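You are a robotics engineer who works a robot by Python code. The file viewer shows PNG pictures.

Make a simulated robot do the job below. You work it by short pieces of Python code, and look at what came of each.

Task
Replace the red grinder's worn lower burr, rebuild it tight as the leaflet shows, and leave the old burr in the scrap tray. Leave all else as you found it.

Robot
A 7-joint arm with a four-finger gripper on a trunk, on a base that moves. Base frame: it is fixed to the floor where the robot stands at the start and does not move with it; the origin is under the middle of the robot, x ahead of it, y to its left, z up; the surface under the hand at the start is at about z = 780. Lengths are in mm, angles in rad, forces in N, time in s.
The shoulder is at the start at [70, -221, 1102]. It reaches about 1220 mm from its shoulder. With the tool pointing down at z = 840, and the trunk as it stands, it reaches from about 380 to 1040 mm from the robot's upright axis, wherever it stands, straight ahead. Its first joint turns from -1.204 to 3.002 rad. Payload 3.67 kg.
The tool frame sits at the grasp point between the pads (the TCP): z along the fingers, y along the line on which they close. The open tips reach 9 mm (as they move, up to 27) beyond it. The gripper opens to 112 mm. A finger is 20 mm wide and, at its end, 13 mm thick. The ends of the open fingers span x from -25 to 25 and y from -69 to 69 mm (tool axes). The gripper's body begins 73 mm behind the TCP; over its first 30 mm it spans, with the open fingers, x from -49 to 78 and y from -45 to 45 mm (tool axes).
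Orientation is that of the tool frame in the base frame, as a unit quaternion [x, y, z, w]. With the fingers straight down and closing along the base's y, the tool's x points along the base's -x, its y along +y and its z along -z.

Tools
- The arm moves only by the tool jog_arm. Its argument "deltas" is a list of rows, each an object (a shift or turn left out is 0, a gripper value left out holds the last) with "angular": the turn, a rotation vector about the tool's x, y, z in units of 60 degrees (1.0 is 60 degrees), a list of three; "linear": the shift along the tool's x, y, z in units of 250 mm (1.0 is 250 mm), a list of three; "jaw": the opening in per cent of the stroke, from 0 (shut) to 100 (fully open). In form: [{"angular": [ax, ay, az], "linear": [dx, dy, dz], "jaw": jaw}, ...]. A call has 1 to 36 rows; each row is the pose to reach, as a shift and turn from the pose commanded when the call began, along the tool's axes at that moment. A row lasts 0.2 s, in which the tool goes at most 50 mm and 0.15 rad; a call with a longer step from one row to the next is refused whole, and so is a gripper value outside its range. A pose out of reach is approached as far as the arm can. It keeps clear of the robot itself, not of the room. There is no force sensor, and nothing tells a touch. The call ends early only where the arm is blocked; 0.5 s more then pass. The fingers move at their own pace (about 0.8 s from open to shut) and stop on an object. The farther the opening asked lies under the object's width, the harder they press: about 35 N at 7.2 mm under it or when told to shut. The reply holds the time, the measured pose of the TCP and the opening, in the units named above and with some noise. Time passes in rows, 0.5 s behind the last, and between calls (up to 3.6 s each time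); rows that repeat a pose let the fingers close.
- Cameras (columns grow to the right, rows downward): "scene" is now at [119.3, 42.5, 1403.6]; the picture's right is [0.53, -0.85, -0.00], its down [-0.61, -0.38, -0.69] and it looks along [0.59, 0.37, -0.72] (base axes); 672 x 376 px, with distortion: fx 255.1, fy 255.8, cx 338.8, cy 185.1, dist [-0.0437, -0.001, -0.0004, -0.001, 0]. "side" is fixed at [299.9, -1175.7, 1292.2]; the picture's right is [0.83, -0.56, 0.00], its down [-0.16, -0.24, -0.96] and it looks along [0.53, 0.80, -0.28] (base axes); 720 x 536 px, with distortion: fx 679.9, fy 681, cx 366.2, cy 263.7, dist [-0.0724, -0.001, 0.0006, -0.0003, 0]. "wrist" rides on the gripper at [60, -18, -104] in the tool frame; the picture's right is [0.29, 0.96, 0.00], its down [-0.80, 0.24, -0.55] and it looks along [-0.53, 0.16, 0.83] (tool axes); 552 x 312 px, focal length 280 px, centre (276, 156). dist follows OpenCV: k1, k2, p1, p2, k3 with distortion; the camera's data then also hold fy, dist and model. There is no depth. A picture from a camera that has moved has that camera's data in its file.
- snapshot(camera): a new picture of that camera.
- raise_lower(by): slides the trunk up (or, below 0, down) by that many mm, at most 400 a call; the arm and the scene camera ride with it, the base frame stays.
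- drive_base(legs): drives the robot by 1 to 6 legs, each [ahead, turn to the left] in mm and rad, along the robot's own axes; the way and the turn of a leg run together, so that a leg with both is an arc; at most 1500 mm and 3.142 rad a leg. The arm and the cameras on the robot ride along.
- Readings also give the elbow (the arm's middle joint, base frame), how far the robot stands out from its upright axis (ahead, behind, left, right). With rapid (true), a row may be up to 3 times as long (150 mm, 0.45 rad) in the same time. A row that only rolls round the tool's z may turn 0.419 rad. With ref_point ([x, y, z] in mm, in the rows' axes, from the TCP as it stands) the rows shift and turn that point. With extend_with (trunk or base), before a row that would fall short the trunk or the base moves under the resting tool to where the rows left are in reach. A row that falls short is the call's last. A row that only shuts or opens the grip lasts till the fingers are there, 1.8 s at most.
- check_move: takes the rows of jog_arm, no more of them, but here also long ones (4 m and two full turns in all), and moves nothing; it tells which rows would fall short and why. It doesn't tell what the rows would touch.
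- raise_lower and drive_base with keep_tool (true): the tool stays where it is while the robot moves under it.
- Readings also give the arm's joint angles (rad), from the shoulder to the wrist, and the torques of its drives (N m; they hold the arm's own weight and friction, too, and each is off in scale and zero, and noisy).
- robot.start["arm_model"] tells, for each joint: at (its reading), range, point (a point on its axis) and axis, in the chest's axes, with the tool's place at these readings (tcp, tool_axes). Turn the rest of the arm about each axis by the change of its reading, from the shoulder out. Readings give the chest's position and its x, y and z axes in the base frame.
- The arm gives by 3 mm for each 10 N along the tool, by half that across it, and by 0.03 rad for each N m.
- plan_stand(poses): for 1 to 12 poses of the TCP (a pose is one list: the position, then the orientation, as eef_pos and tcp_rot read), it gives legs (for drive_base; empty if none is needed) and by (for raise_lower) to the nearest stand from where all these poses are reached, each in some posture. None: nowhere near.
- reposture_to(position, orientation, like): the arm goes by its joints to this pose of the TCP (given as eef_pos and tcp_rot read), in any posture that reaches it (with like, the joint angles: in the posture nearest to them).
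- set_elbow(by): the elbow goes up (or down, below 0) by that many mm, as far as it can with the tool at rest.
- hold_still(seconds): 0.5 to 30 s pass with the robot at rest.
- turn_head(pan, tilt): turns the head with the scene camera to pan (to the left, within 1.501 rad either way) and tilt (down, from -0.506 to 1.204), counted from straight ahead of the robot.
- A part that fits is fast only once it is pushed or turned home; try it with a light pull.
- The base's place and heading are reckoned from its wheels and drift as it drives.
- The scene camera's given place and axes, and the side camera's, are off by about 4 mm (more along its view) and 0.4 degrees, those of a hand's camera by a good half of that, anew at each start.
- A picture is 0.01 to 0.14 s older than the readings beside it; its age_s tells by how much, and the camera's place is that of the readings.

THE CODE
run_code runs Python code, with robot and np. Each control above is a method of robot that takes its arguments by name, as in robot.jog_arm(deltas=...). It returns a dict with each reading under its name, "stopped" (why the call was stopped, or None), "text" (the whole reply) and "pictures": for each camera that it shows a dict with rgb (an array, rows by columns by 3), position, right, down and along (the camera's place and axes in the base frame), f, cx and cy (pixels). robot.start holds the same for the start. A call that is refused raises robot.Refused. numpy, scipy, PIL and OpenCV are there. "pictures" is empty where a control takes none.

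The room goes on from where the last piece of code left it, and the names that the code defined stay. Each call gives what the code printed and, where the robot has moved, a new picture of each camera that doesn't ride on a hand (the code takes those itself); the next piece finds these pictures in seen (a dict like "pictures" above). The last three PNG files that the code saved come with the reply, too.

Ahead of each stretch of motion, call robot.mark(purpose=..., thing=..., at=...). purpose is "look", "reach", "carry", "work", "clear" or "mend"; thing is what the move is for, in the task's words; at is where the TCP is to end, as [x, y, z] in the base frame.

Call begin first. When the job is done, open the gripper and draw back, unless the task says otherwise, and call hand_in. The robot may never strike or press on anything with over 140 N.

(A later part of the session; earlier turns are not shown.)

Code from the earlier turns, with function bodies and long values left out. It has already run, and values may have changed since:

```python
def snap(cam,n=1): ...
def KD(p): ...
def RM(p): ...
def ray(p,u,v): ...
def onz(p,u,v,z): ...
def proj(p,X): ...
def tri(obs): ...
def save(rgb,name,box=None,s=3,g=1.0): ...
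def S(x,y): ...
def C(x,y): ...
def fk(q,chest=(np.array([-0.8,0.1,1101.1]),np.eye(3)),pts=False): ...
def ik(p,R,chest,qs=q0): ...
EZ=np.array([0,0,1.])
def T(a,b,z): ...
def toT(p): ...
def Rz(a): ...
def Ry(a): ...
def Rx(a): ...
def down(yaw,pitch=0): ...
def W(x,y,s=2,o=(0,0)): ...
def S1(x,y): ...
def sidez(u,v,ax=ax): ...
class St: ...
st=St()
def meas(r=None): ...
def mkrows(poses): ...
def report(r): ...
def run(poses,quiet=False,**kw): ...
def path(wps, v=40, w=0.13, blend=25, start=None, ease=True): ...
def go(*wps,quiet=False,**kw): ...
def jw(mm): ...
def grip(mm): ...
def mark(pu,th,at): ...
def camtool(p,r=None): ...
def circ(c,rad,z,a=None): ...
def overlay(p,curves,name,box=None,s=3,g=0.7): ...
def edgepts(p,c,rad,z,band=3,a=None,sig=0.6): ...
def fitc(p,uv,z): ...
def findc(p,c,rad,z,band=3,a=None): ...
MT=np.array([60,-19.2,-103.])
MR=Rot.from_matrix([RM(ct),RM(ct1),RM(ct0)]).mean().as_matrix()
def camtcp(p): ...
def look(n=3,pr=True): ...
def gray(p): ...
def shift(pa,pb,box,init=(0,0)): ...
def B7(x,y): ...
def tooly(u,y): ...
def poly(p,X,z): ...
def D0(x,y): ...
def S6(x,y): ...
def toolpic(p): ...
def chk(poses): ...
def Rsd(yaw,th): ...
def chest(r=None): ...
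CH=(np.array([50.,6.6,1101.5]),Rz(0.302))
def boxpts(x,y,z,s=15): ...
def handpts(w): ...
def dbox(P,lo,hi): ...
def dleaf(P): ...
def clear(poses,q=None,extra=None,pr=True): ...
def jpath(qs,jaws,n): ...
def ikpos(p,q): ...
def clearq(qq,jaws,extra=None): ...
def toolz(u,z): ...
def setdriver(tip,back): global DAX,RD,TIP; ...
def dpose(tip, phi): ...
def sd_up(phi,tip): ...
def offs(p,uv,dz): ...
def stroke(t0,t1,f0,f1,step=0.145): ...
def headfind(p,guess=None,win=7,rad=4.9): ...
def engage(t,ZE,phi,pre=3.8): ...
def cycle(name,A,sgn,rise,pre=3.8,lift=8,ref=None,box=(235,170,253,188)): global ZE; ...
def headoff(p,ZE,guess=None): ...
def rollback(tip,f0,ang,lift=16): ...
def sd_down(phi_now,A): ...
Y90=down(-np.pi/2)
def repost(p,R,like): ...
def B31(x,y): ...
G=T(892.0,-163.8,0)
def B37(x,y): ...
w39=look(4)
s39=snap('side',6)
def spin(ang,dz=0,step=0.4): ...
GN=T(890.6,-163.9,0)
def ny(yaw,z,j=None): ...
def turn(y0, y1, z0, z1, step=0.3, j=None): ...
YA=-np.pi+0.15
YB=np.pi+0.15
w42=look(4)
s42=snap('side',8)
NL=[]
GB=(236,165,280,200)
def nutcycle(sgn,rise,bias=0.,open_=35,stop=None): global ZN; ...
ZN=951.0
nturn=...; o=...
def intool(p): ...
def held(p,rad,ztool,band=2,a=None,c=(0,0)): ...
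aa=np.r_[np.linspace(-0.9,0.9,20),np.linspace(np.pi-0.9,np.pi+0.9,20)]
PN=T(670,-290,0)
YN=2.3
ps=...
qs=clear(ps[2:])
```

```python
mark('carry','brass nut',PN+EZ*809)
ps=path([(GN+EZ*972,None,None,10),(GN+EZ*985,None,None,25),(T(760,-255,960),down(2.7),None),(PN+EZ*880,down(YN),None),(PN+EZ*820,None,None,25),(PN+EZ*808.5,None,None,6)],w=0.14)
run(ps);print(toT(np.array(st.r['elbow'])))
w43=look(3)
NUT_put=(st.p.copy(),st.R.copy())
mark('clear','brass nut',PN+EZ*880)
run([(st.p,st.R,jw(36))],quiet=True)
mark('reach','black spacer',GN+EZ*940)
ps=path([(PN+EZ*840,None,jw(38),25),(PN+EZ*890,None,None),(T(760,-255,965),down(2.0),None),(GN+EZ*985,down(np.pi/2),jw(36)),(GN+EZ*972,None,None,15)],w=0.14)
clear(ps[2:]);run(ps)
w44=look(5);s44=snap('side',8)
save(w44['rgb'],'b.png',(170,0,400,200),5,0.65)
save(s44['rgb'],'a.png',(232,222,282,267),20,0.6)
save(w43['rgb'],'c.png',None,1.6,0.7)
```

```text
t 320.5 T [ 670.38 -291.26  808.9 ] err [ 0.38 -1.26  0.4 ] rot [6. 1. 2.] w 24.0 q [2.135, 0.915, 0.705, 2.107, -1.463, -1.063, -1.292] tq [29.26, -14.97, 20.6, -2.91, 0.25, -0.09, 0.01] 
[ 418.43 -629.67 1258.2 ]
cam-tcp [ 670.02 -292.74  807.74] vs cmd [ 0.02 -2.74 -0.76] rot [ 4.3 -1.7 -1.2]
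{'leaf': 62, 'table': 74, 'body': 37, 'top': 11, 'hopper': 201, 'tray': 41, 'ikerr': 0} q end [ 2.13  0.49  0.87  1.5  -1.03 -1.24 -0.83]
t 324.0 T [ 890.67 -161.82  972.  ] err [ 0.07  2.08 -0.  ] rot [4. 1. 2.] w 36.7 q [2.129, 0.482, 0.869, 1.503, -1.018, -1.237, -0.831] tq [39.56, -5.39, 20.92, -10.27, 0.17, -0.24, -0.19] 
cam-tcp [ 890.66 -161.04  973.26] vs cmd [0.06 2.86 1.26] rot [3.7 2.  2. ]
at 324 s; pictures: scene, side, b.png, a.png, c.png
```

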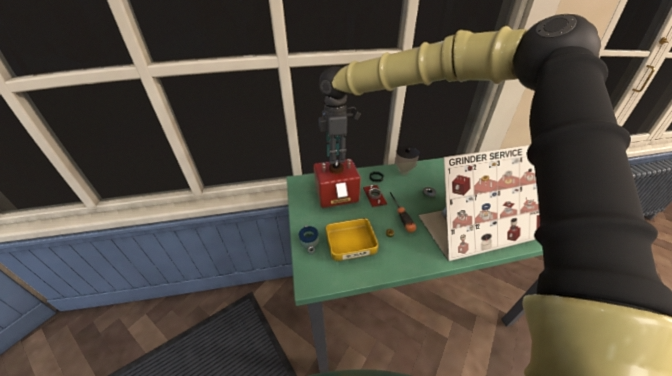

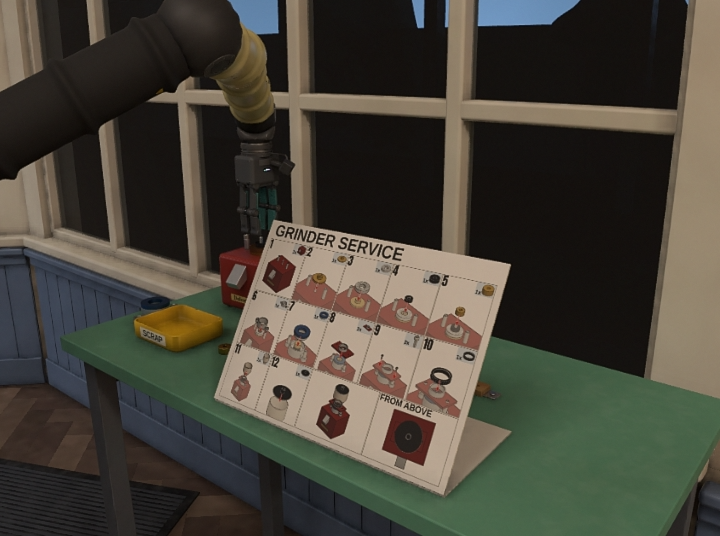

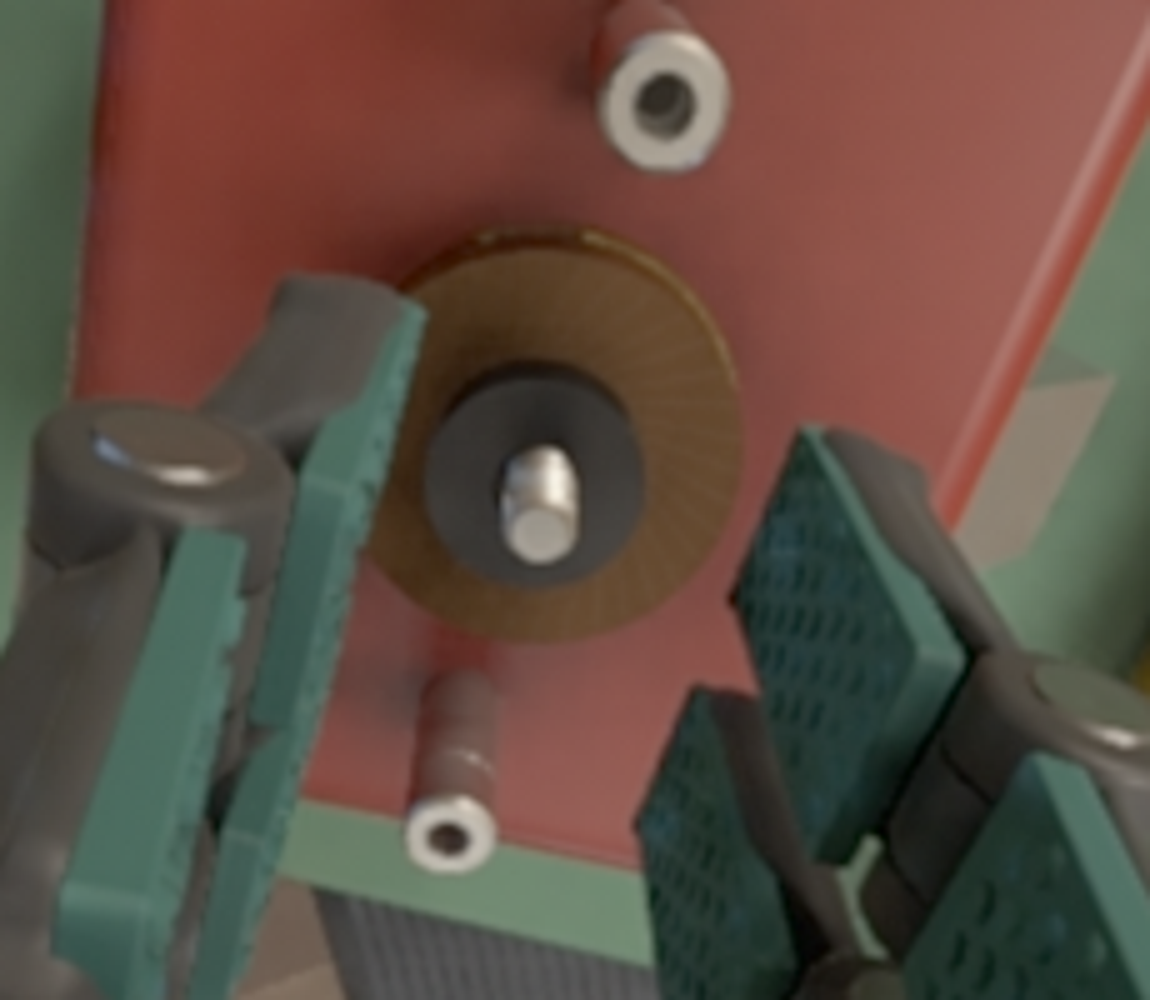

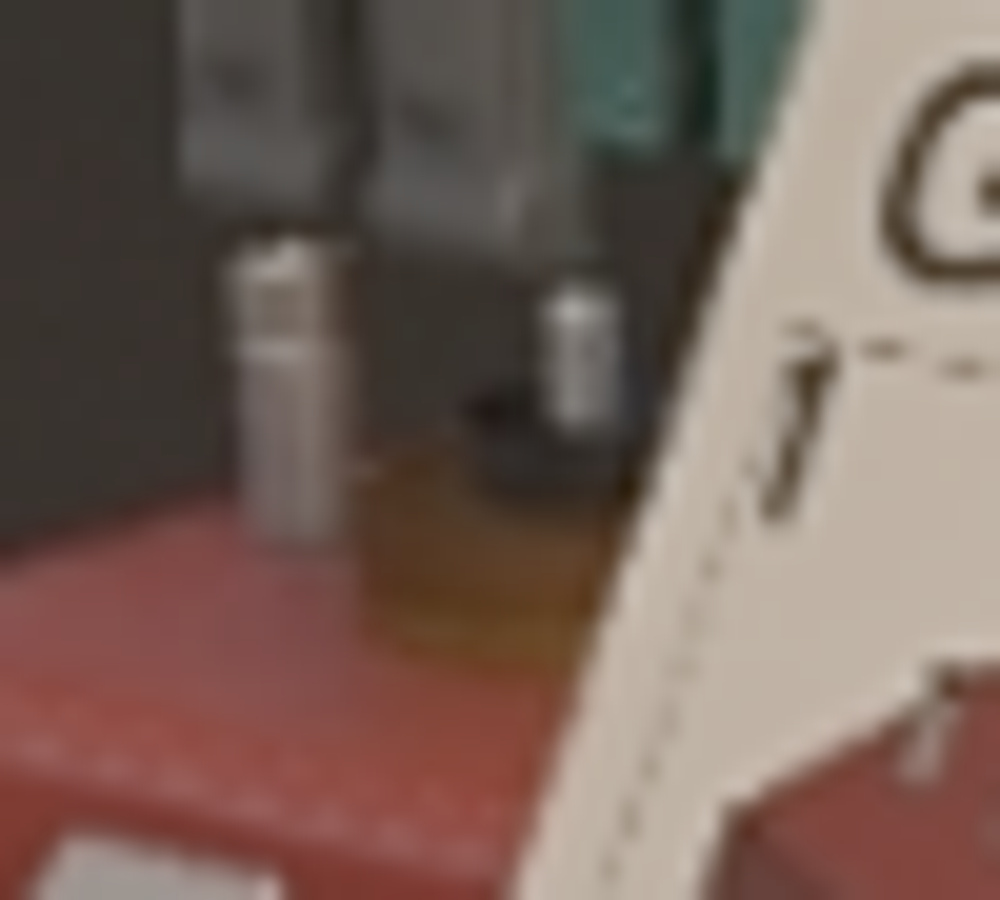

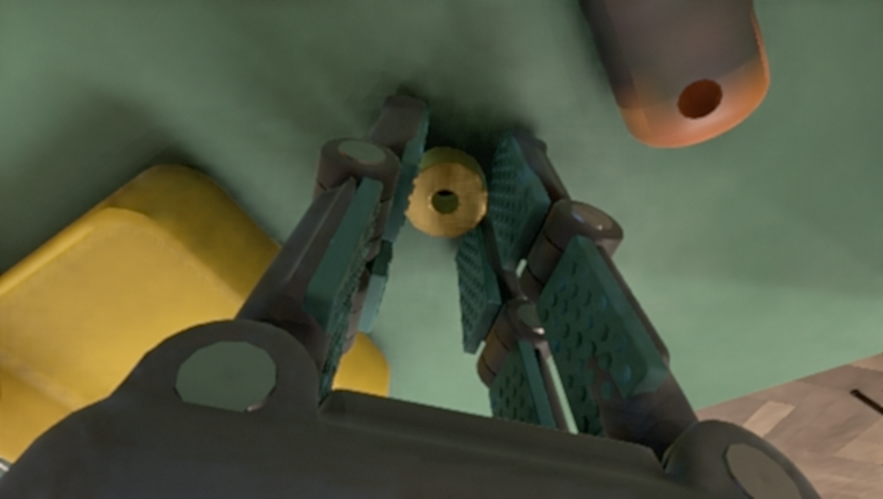

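```python
for nm,g,rad,z in (('spacer',G,13,920),('shaft',G,3.5,933),('burr',G,25,912)):
    c,rad,e=findc(w44,g,rad,z,2);print(nm,toT(c),round(rad,2),round(e,2))
go((GN+T(0,-0.8,940.8),None,None,12))
grip(15)
w45=look(4)
SP_grasp=st.p.copy()
PS=T(745,-288,0)
mark('carry','black spacer',PS+EZ*809)
go((st.p+EZ*22,None,None,7))
w46=look(4);s46=snap('side',6)
print(held(w45,13,20.5,2,aa),held(w46,13,20.5,2,aa))
save(np.concatenate([w45['rgb'][:240,130:430],w46['rgb'][:240,130:430]],1),'b.png',None,2.4,0.6)
```

```text
spacer [ 892.13 -163.93  920.  ] 12.37 0.21
shaft [ 891.8  -164.58  933.  ] 4.36 0.32
burr [ 890.86 -161.46  912.  ] 25.1 0.15
t 325.1 T [ 889.87 -165.66  941.6 ] err [-0.73 -0.96  0.8 ] rot [2. 1. 2.] w 36.7 q [2.1, 0.485, 0.857, 1.515, -1.044, -1.201, -0.822] tq [40.8, -5.8, 20.77, -9.03, 0.22, -0.11, 0.03] 
t 326.3 T [ 890.7  -163.72  941.4 ] err [0.1  0.98 0.6 ] rot [6. 2. 2.] w 22.6 q [2.098, 0.487, 0.857, 1.513, -1.042, -1.199, -0.824] tq [38.67, -4.16, 18.97, -10.18, -0.28, -0.23, -0.03] 
cam-tcp [ 890.59 -165.42  941.11] vs cmd [-0.01 -0.72  0.31] rot [ 6.7 -0.   0.7]
t 327.8 T [ 890.81 -165.02  963.8 ] err [ 0.21 -0.32  1.  ] rot [4. 1. 2.] w 22.3 q [2.122, 0.483, 0.86, 1.506, -1.021, -1.225, -0.834] tq [39.98, -5.19, 20.07, -10.18, 0.27, -0.17, -0.14] 
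cam-tcp [ 890.91 -165.56  963.39] vs cmd [ 0.31 -0.86  0.59] rot [4.2 1.8 1.8]
(array([-1.08, -0.42, 20.5 ]), np.float64(12.96), np.float64(0.05)) (array([ 0.57, -0.36, 20.5 ]), np.float64(14.08), np.float64(0.15))
at 328 s; pictures: scene, side, b.png
```

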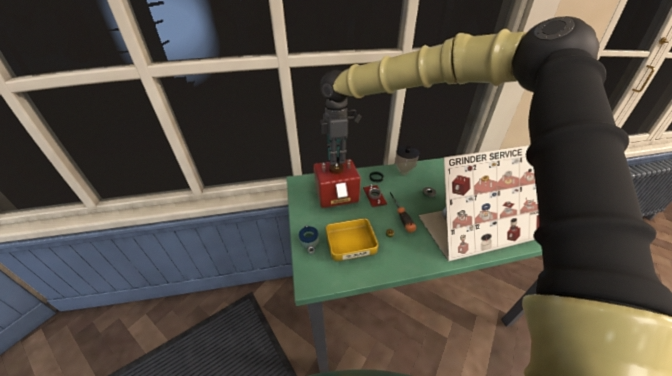

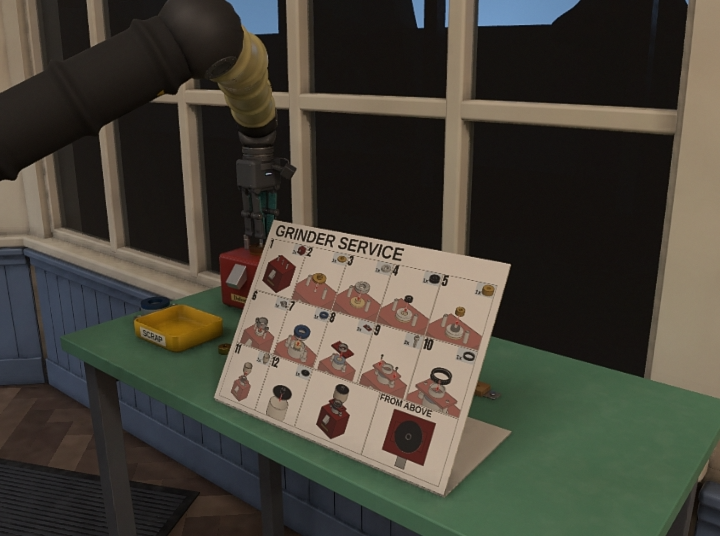

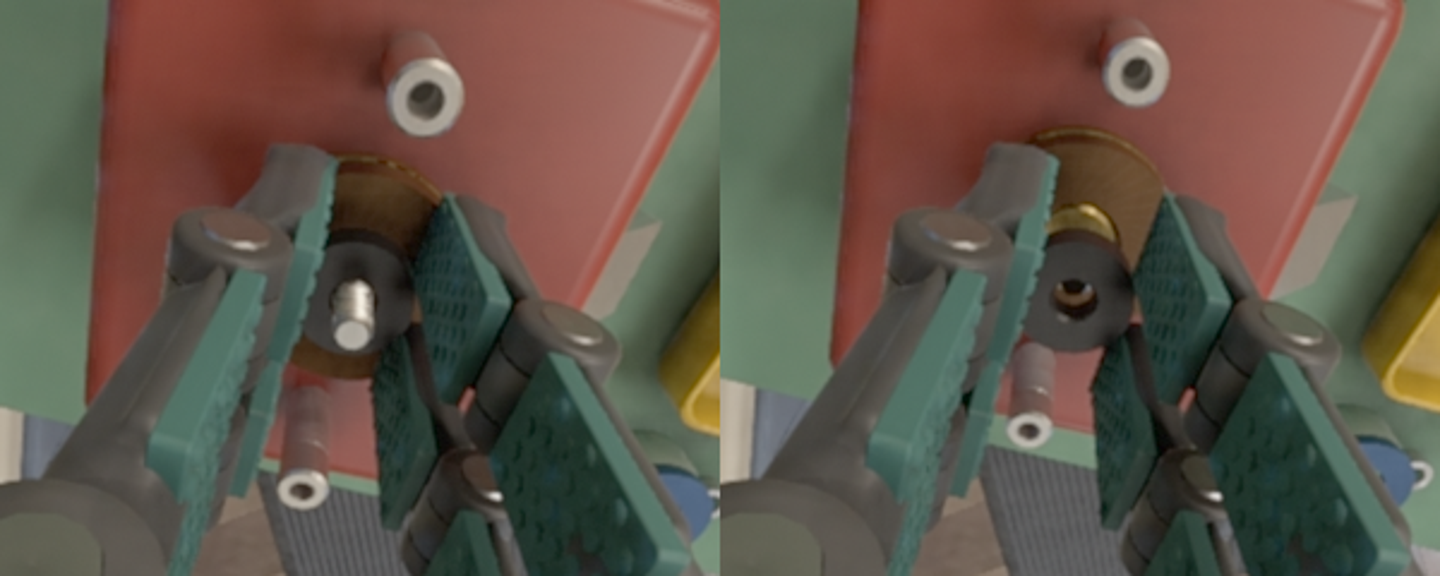

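```python
ps=path([(GN+EZ*985,None,None,25),(T(790,-255,960),down(0.5),None),(PS+EZ*890,down(0),None),(PS+EZ*820,None,None,25),(PS+EZ*808.3,None,None,6)],w=0.14)
clear(ps[1:]);run(ps)
w47=look(3)
SP_put=(st.p.copy(),st.R.copy())
mark('clear','black spacer',PS+EZ*880)
run([(st.p,st.R,jw(36))],quiet=True)
mark('reach','worn lower burr',GN+EZ*931)
ps=path([(PS+EZ*840,None,jw(38),25),(PS+EZ*900,None,None),(T(790,-255,968),down(-0.5),None),(GN+EZ*985,Y90,jw(66)),(GN+EZ*968,None,None,15)],w=0.14)
clear(ps[2:]);run(ps)
w48=look(5);s48=snap('side',8)
save(w48['rgb'],'b.png',(170,0,400,200),5,0.65)
save(s48['rgb'],'a.png',(232,222,282,267),20,0.5)
save(w47['rgb'],'c.png',None,1.6,0.7)
```

```text
{'leaf': 47, 'table': 1, 'body': 8, 'top': 10, 'hopper': 163, 'tray': 26, 'ikerr': 0} q end [ 2.28  0.56  0.38  1.92 -1.08 -0.75  0.76]
t 332.2 T [ 743.44 -287.29  808.6 ] err [-1.56  0.71  0.3 ] rot [4. 1. 2.] w 22.3 q [2.281, 0.579, 0.389, 1.927, -1.098, -0.764, 0.768] tq [32.12, -12.12, 14.86, -8.02, 0.1, -0.1, -0.11] 
cam-tcp [ 744.06 -287.21  807.21] vs cmd [-0.94  0.79 -1.09] rot [ 3.2 -0.8  3.6]
{'leaf': 84, 'table': 73, 'body': 13, 'top': 7, 'hopper': 171, 'tray': 42, 'ikerr': 0} q end [ 2.35  0.18  0.35  1.5  -0.46 -0.96  1.98]
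t 337.2 T [ 890.28 -163.38  968.5 ] err [-0.32  0.52  0.5 ] rot [0. 0. 8.] w 65.2 q [2.354, 0.176, 0.354, 1.506, -0.461, -0.958, 1.976] tq [38.49, -0.71, 9.33, -14.08, 0.14, -0.07, -0.03] 
cam-tcp [ 890.79 -164.48  967.87] vs cmd [ 0.19 -0.58 -0.13] rot [-1.7  1.8  4. ]
at 337 s; pictures: scene, side, b.png, a.png, c.png
```

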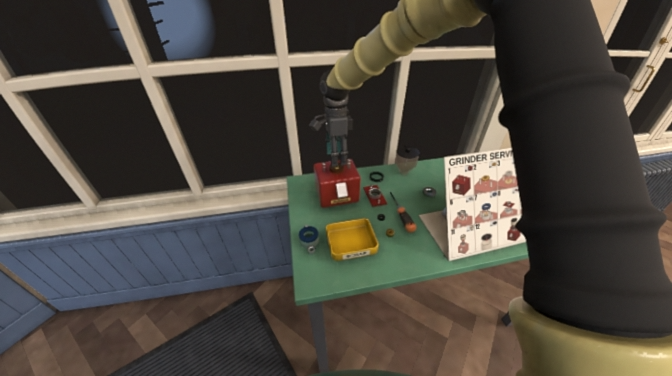

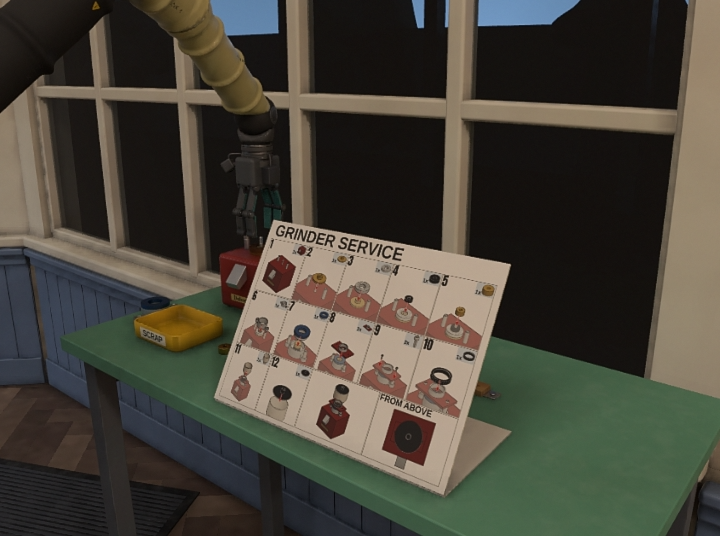

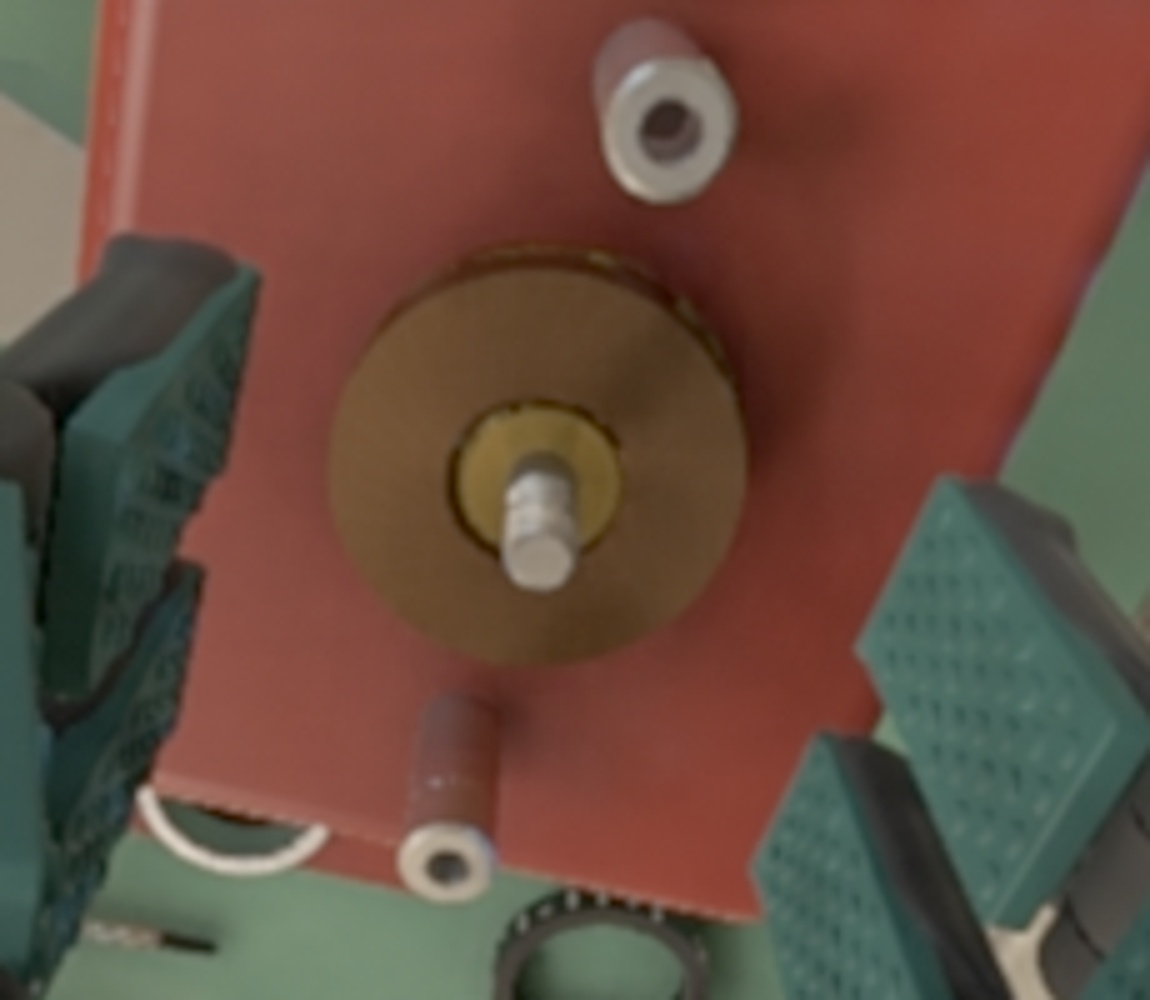

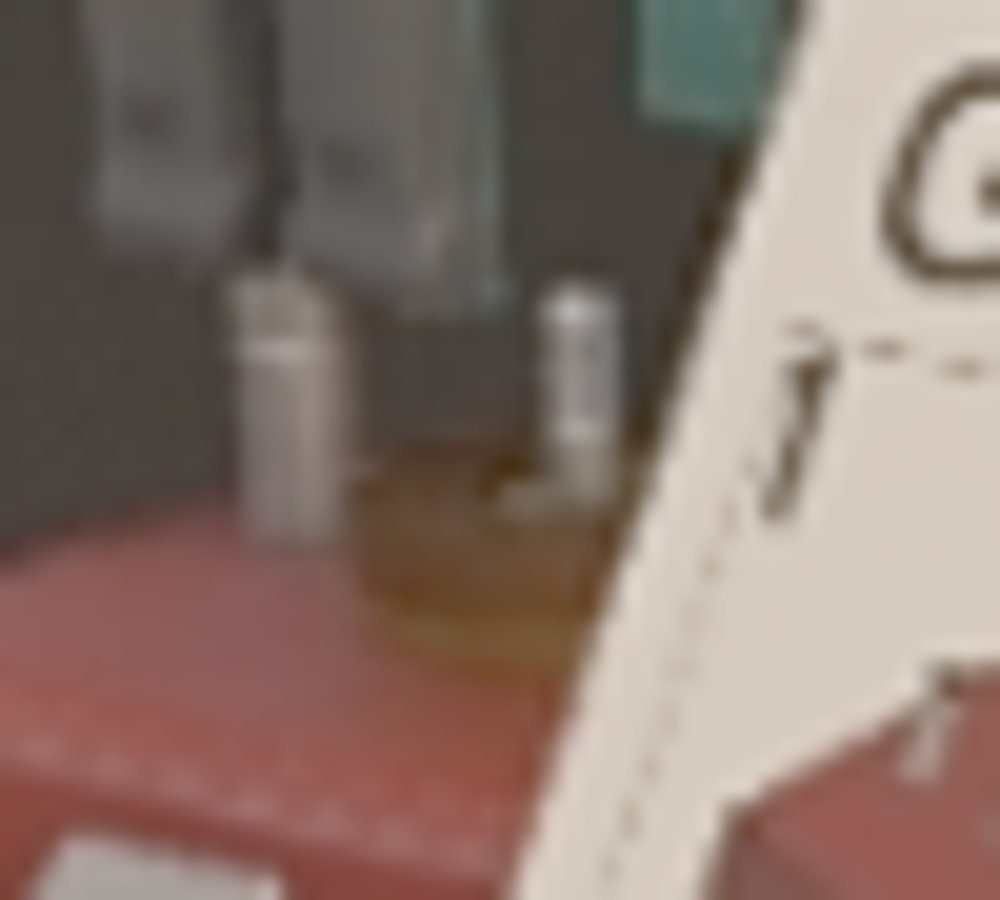

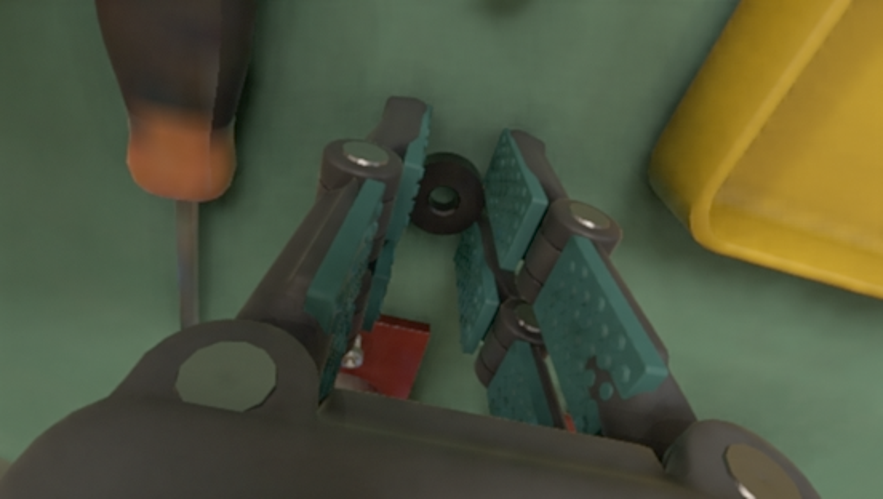

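```python
for nm,g,rad,z in (('hub',G,10,911.5),('burr',G,25,912)):
    c,rad,e=findc(w48,g,rad,z,2);print(nm,toT(c),round(rad,2),round(e,2))
go((GN+T(0.3,0,932.6),None,jw(62),14))
grip(41)
w49=look(4)
OB_grasp=st.p.copy()
mark('carry','worn lower burr',T(665,-162,815))
go((st.p+EZ*12,None,None,5))
w50=look(4);s50=snap('side',8)
print(held(w49,25,20.5,2,aa),held(w50,25,20.5,2,aa))
save(np.concatenate([w49['rgb'][:240,130:430],w50['rgb'][:240,130:430]],1),'b.png',None,2.4,0.6)
save(s50['rgb'],'a.png',(232,222,282,267),16,0.5)
```

```text
hub [ 890.59 -164.95  911.5 ] 9.58 0.1
burr [ 890.36 -164.65  912.  ] 24.82 0.09
t 338.5 T [ 889.56 -163.67  933.  ] err [-1.34  0.23  0.4 ] rot [-3.  0. -5.] w 61.9 q [2.318, 0.162, 0.335, 1.517, -0.456, -0.906, 1.983] tq [39.14, -1.3, 8.5, -13.91, 0.13, -0.01, -0.05] 
t 339.3 T [ 889.41 -164.15  933.1 ] err [-1.49 -0.25  0.5 ] rot [-1.  2. -5.] w 47.1 q [2.32, 0.162, 0.337, 1.517, -0.456, -0.906, 1.983] tq [38.73, -0.58, 8.28, -14.92, 0.17, -0.13, -0.09] 
cam-tcp [ 892.12 -162.71  933.05] vs cmd [1.22 1.19 0.45] rot [-0.1  2.9 -7.9]
t 340.7 T [ 890.67 -164.45  943.5 ] err [-0.23 -0.55 -1.1 ] rot [-1.  2. -5.] w 47.1 q [2.327, 0.171, 0.347, 1.511, -0.464, -0.925, 1.988] tq [39.51, -0.79, 9.4, -14.95, 0.27, -0.15, -0.11] 
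cam-tcp [ 892.15 -164.2   943.92] vs cmd [ 1.25 -0.3  -0.68] rot [ 0.   4.3 -7.3]
(array([-0.5 , -0.27, 20.5 ]), np.float64(24.61), np.float64(0.1)) (array([-0.53, -0.16, 20.5 ]), np.float64(24.63), np.float64(0.04))
at 341 s; pictures: scene, side, b.png, a.png
```

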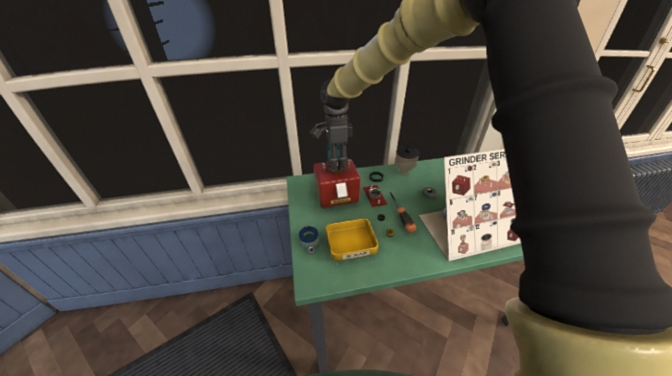

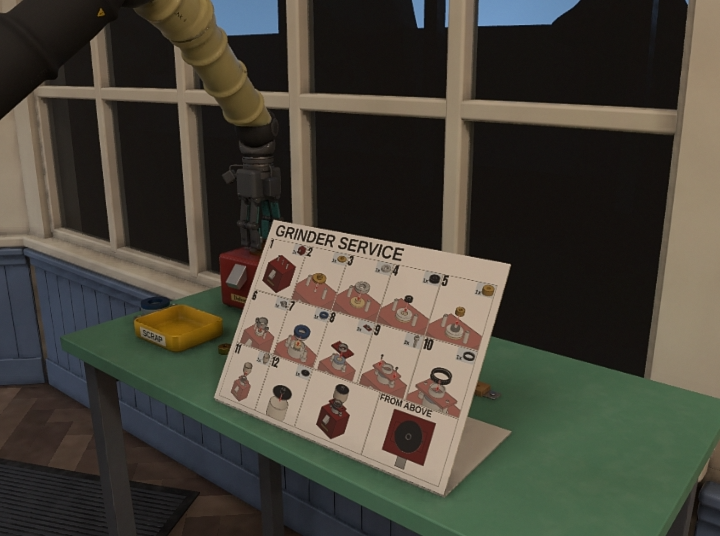

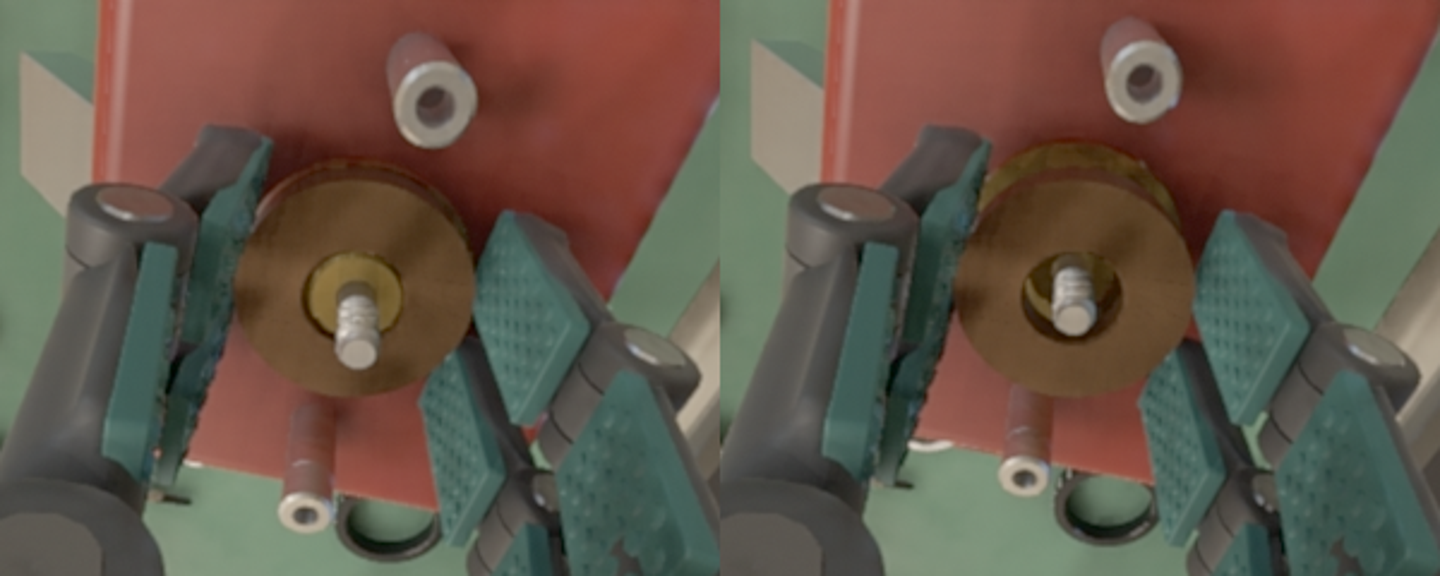

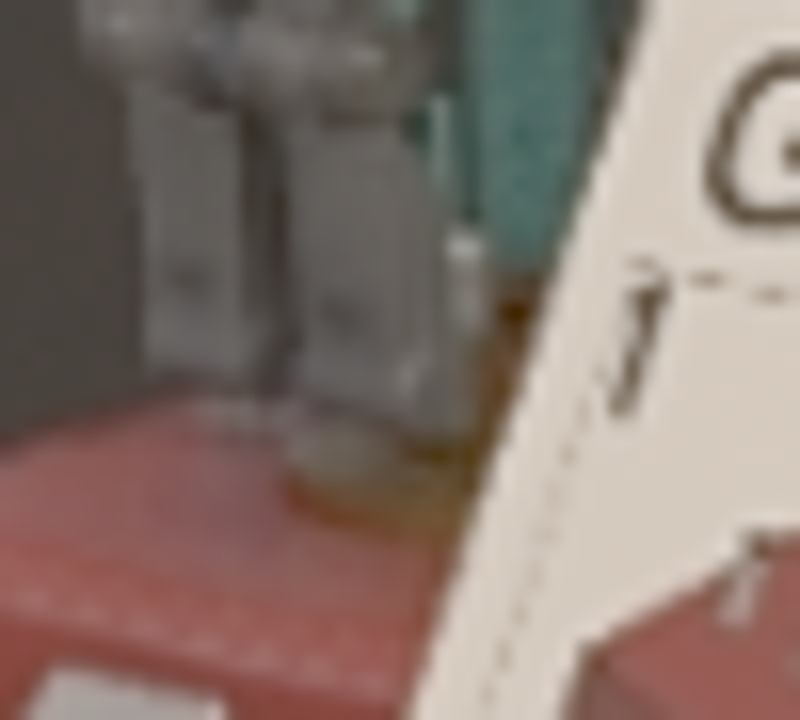

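```python
PT_=T(663,-162,0)
ps=path([(GN+EZ*968,None,None,15),(GN+EZ*982,None,None,25),(T(740,-162,965),None,None),(PT_+EZ*880,None,None),(PT_+EZ*825,None,None,25),(PT_+EZ*811.5,None,None,6)],w=0.14)
run(ps)
w51=look(3)
PB=T(829.5,-510.5,0)
ps=path([(PT_+EZ*850,None,jw(62),25),(T(680,-180,930),None,None),(T(800,-350,965),None,jw(68)),(PB+EZ*920,None,None),(PB+EZ*850,None,None,30)])
qs=clear(ps[2:]);print(toT(fk(qs[-1],CH,True)[3]));clear([(PB+EZ*808,Y90,jw(64))],q=qs[-1])
save(w51['rgb'],'c.png',None,1.6,0.7)
```

```text
t 344.1 T [ 662.69 -162.11  813.7 ] err [-0.31 -0.11  2.2 ] rot [-1.  2. -5.] w 47.1 q [2.424, 0.08, 0.211, 2.121, -0.562, -0.379, 2.206] tq [30.65, 0.64, 4.36, -8.26, 0.35, -0.15, -0.07] 
cam-tcp [ 665.43 -161.63  813.58] vs cmd [2.43 0.37 2.08] rot [-0.4  2.3 -5. ]
{'leaf': 59, 'table': 43, 'body': 25, 'top': 78, 'hopper': 45, 'tray': 38, 'ikerr': 0} q end [ 2.33  0.59  0.09  1.55 -0.65 -0.83  1.65]
[ 456.24 -517.59 1375.28]
{'leaf': 33, 'table': 1, 'body': 189, 'top': 212, 'hopper': 46, 'tray': 210, 'ikerr': 0} q end [ 2.27  0.59  0.09  1.54 -0.65 -0.77  1.65]
at 344 s; pictures: scene, side, c.png
```

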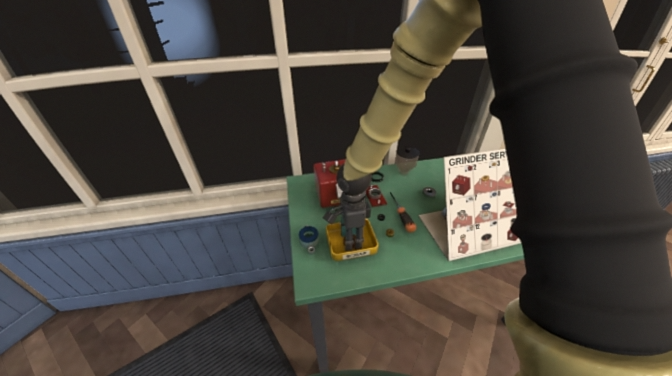

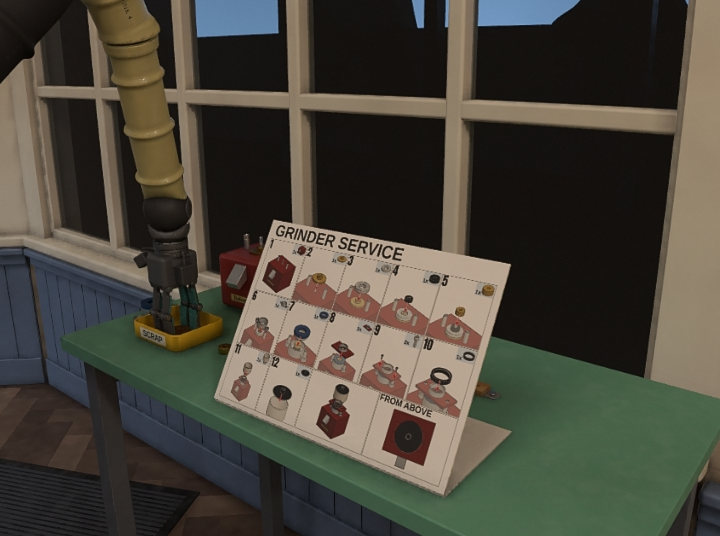

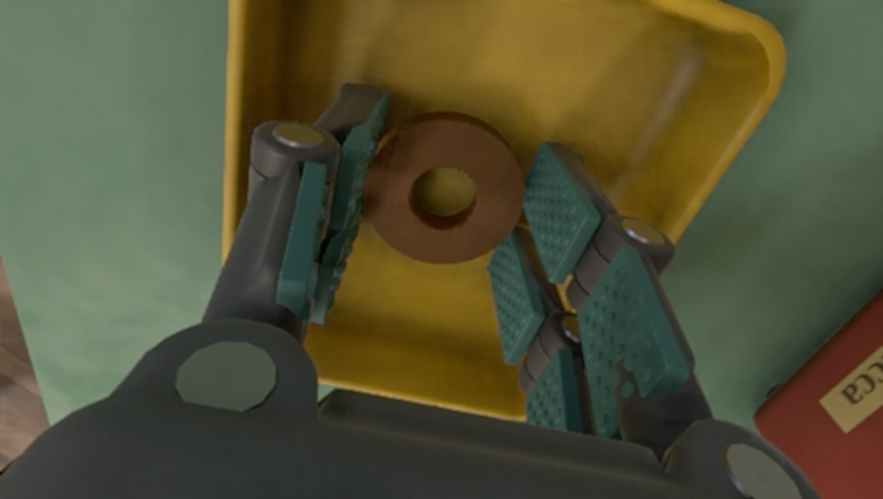

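```python
mark('clear','worn lower burr',PT_+EZ*880)
run([(st.p+EZ*1.5,st.R,jw(60))],quiet=True)
mark('reach','new lower burr',PB+EZ*809)
ps=path([(PT_+EZ*850,None,jw(62),25),(T(680,-180,930),None,None),(T(800,-350,965),None,jw(68)),(PB+EZ*920,None,None),(PB+EZ*855,None,None,30)])
run(ps);print(toT(np.array(st.r['elbow'])))
w52=look(5);s52=snap('side',4)
for z in (788,790):
    c,rad,e=findc(w52,PB,25,z,4);print(toT(c),round(rad,2),round(e,2))
save(w52['rgb'],'b.png',None,2,0.65)
save(w52['rgb'],'a.png',(215,25,335,145),8,0.65)
```

```text
t 348.7 T [ 827.68 -509.43  854.6 ] err [-1.82  1.07 -0.4 ] rot [-2.  3.  2.] w 67.5 q [2.34, 0.585, 0.091, 1.56, -0.654, -0.833, 1.658] tq [35.04, -20.19, 11.38, -11.52, 0.18, 0.0, -0.06] 
[ 453.6  -515.88 1380.8 ]
cam-tcp [ 830.04 -509.56  853.49] vs cmd [ 0.54  0.94 -1.51] rot [-2.1  2.1 -0.2]
[ 829.96 -512.49  788.  ] 22.85 0.42
[ 833.11 -514.41  790.  ] 24.64 0.05
at 349 s; pictures: scene, side, b.png, a.png
```

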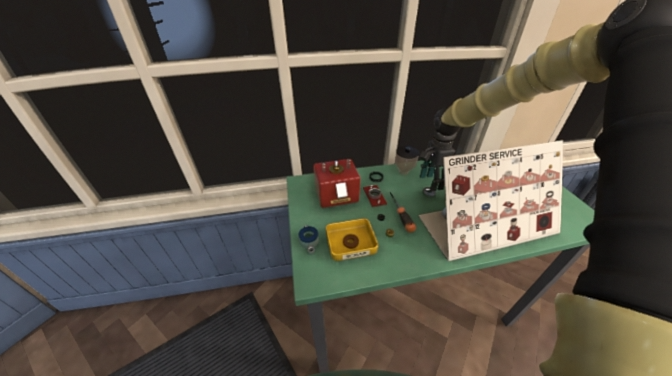

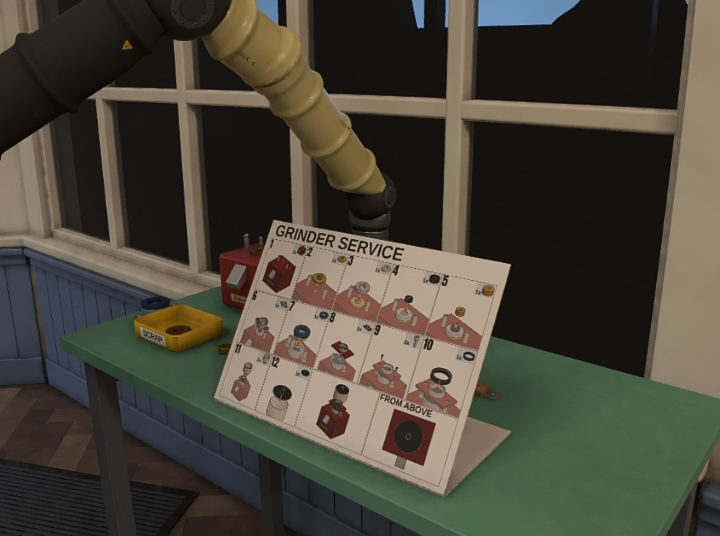

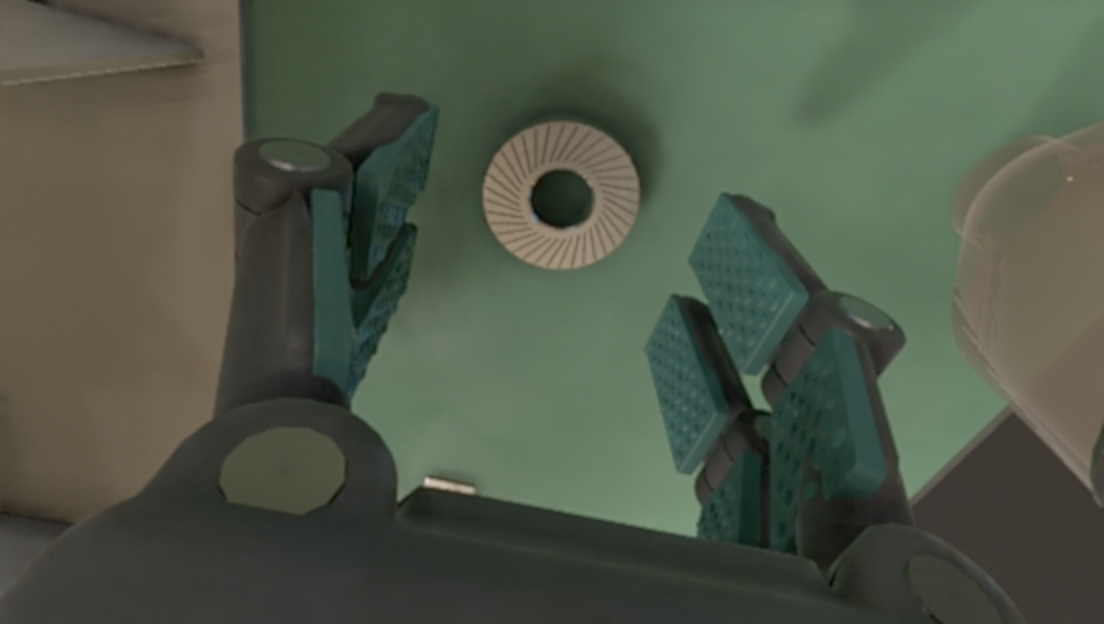

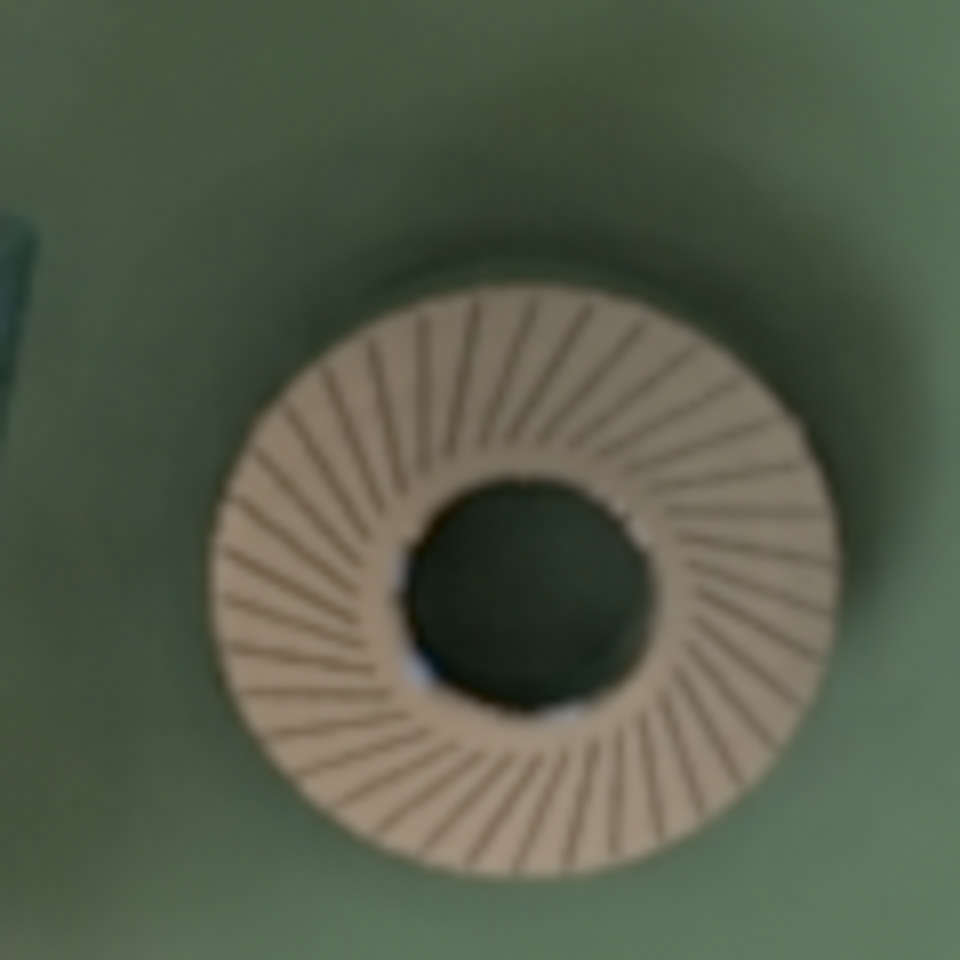

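```python
c,rad,e=findc(w52,T(833,-514.6,0),25,788.5,2);a,R=camtcp(w52);d=c-a;d[2]=0;print(toT(c),rad,e,toT(d))
PB=st.p+d*1.0+T(-0.5,0.5,0);PB[2]=0
go((PB+EZ*830,None,None,25),(PB+EZ*808.7,None,jw(62),12))
w53=look(3);print(held(w53,25,20,3,aa))
grip(41)
w54=look(4);print(held(w54,25,20,2,aa))
mark('carry','new lower burr',GN+EZ*932)
ps=path([(PB+EZ*850,None,None,25),(PB+EZ*935,None,None),(T(850,-340,990),None,None),(GN+EZ*990,None,None),(GN+EZ*972,None,None,20),(GN+EZ*950,None,None,12)])
clear(ps[2:],extra=boxpts((-18,18),(-18,18),(20,29)))
ps=path([(PB+EZ*850,None,None,25),(PB+EZ*935,None,None),(T(850,-340,990),None,None),(GN+EZ*992,None,None),(GN+EZ*968,None,None,15)])
run(ps)
w55=look(5)
print(held(w55,25,20,2,aa))
save(w55['rgb'][:240,130:430],'b.png',None,4,0.65)
```

```text
[ 833.31 -514.99  788.5 ] 24.87062735800867 0.059140969450924175 [ 3.27 -5.43  0.  ]
t 350.0 T [ 831.33 -515.42  807.6 ] err [-0.94  0.01 -1.1 ] rot [-0. -3.  0.] w 61.4 q [2.265, 0.597, 0.101, 1.534, -0.665, -0.782, 1.653] tq [34.98, -20.77, 10.6, -11.1, 0.12, -0.12, 0.1] 
cam-tcp [ 833.92 -515.7   808.43] vs cmd [ 1.65 -0.27 -0.27] rot [-0.3 -0.7 -1.1]
(array([ 1.84, -0.45, 20.  ]), np.float64(24.83), np.float64(0.05))
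t 350.5 T [ 831.64 -514.79  806.8 ] err [-0.63  0.65 -1.9 ] rot [0. 0. 0.] w 48.5 q [2.264, 0.595, 0.101, 1.536, -0.665, -0.782, 1.655] tq [35.66, -20.34, 10.86, -12.31, 0.34, -0.12, -0.09] 
cam-tcp [ 834.13 -514.5   808.06] vs cmd [ 1.85  0.93 -0.64] rot [-1.1  0.4 -1. ]
(array([ 0.87, -0.37, 20.  ]), np.float64(24.91), np.float64(0.06))
{'leaf': 80, 'table': 70, 'body': 21, 'top': -13, 'hopper': 55, 'tray': 163, 'ikerr': 0} q end [ 2.33  0.17  0.34  1.51 -0.45 -0.93  1.98]
t 354.6 T [ 891.08 -163.84  968.2 ] err [0.48 0.06 0.2 ] rot [0. 0. 0.] w 48.5 q [2.356, 0.164, 0.339, 1.504, -0.436, -0.949, 1.963] tq [39.21, -1.44, 8.7, -15.49, 0.19, -0.14, -0.03] 
cam-tcp [ 892.9  -162.67  968.34] vs cmd [2.3  1.23 0.34] rot [ 1.2 -0.5 -1.3]
(array([ 0.83, -0.27, 20.  ]), np.float64(24.88), np.float64(0.09))
at 355 s; pictures: scene, side, b.png
```

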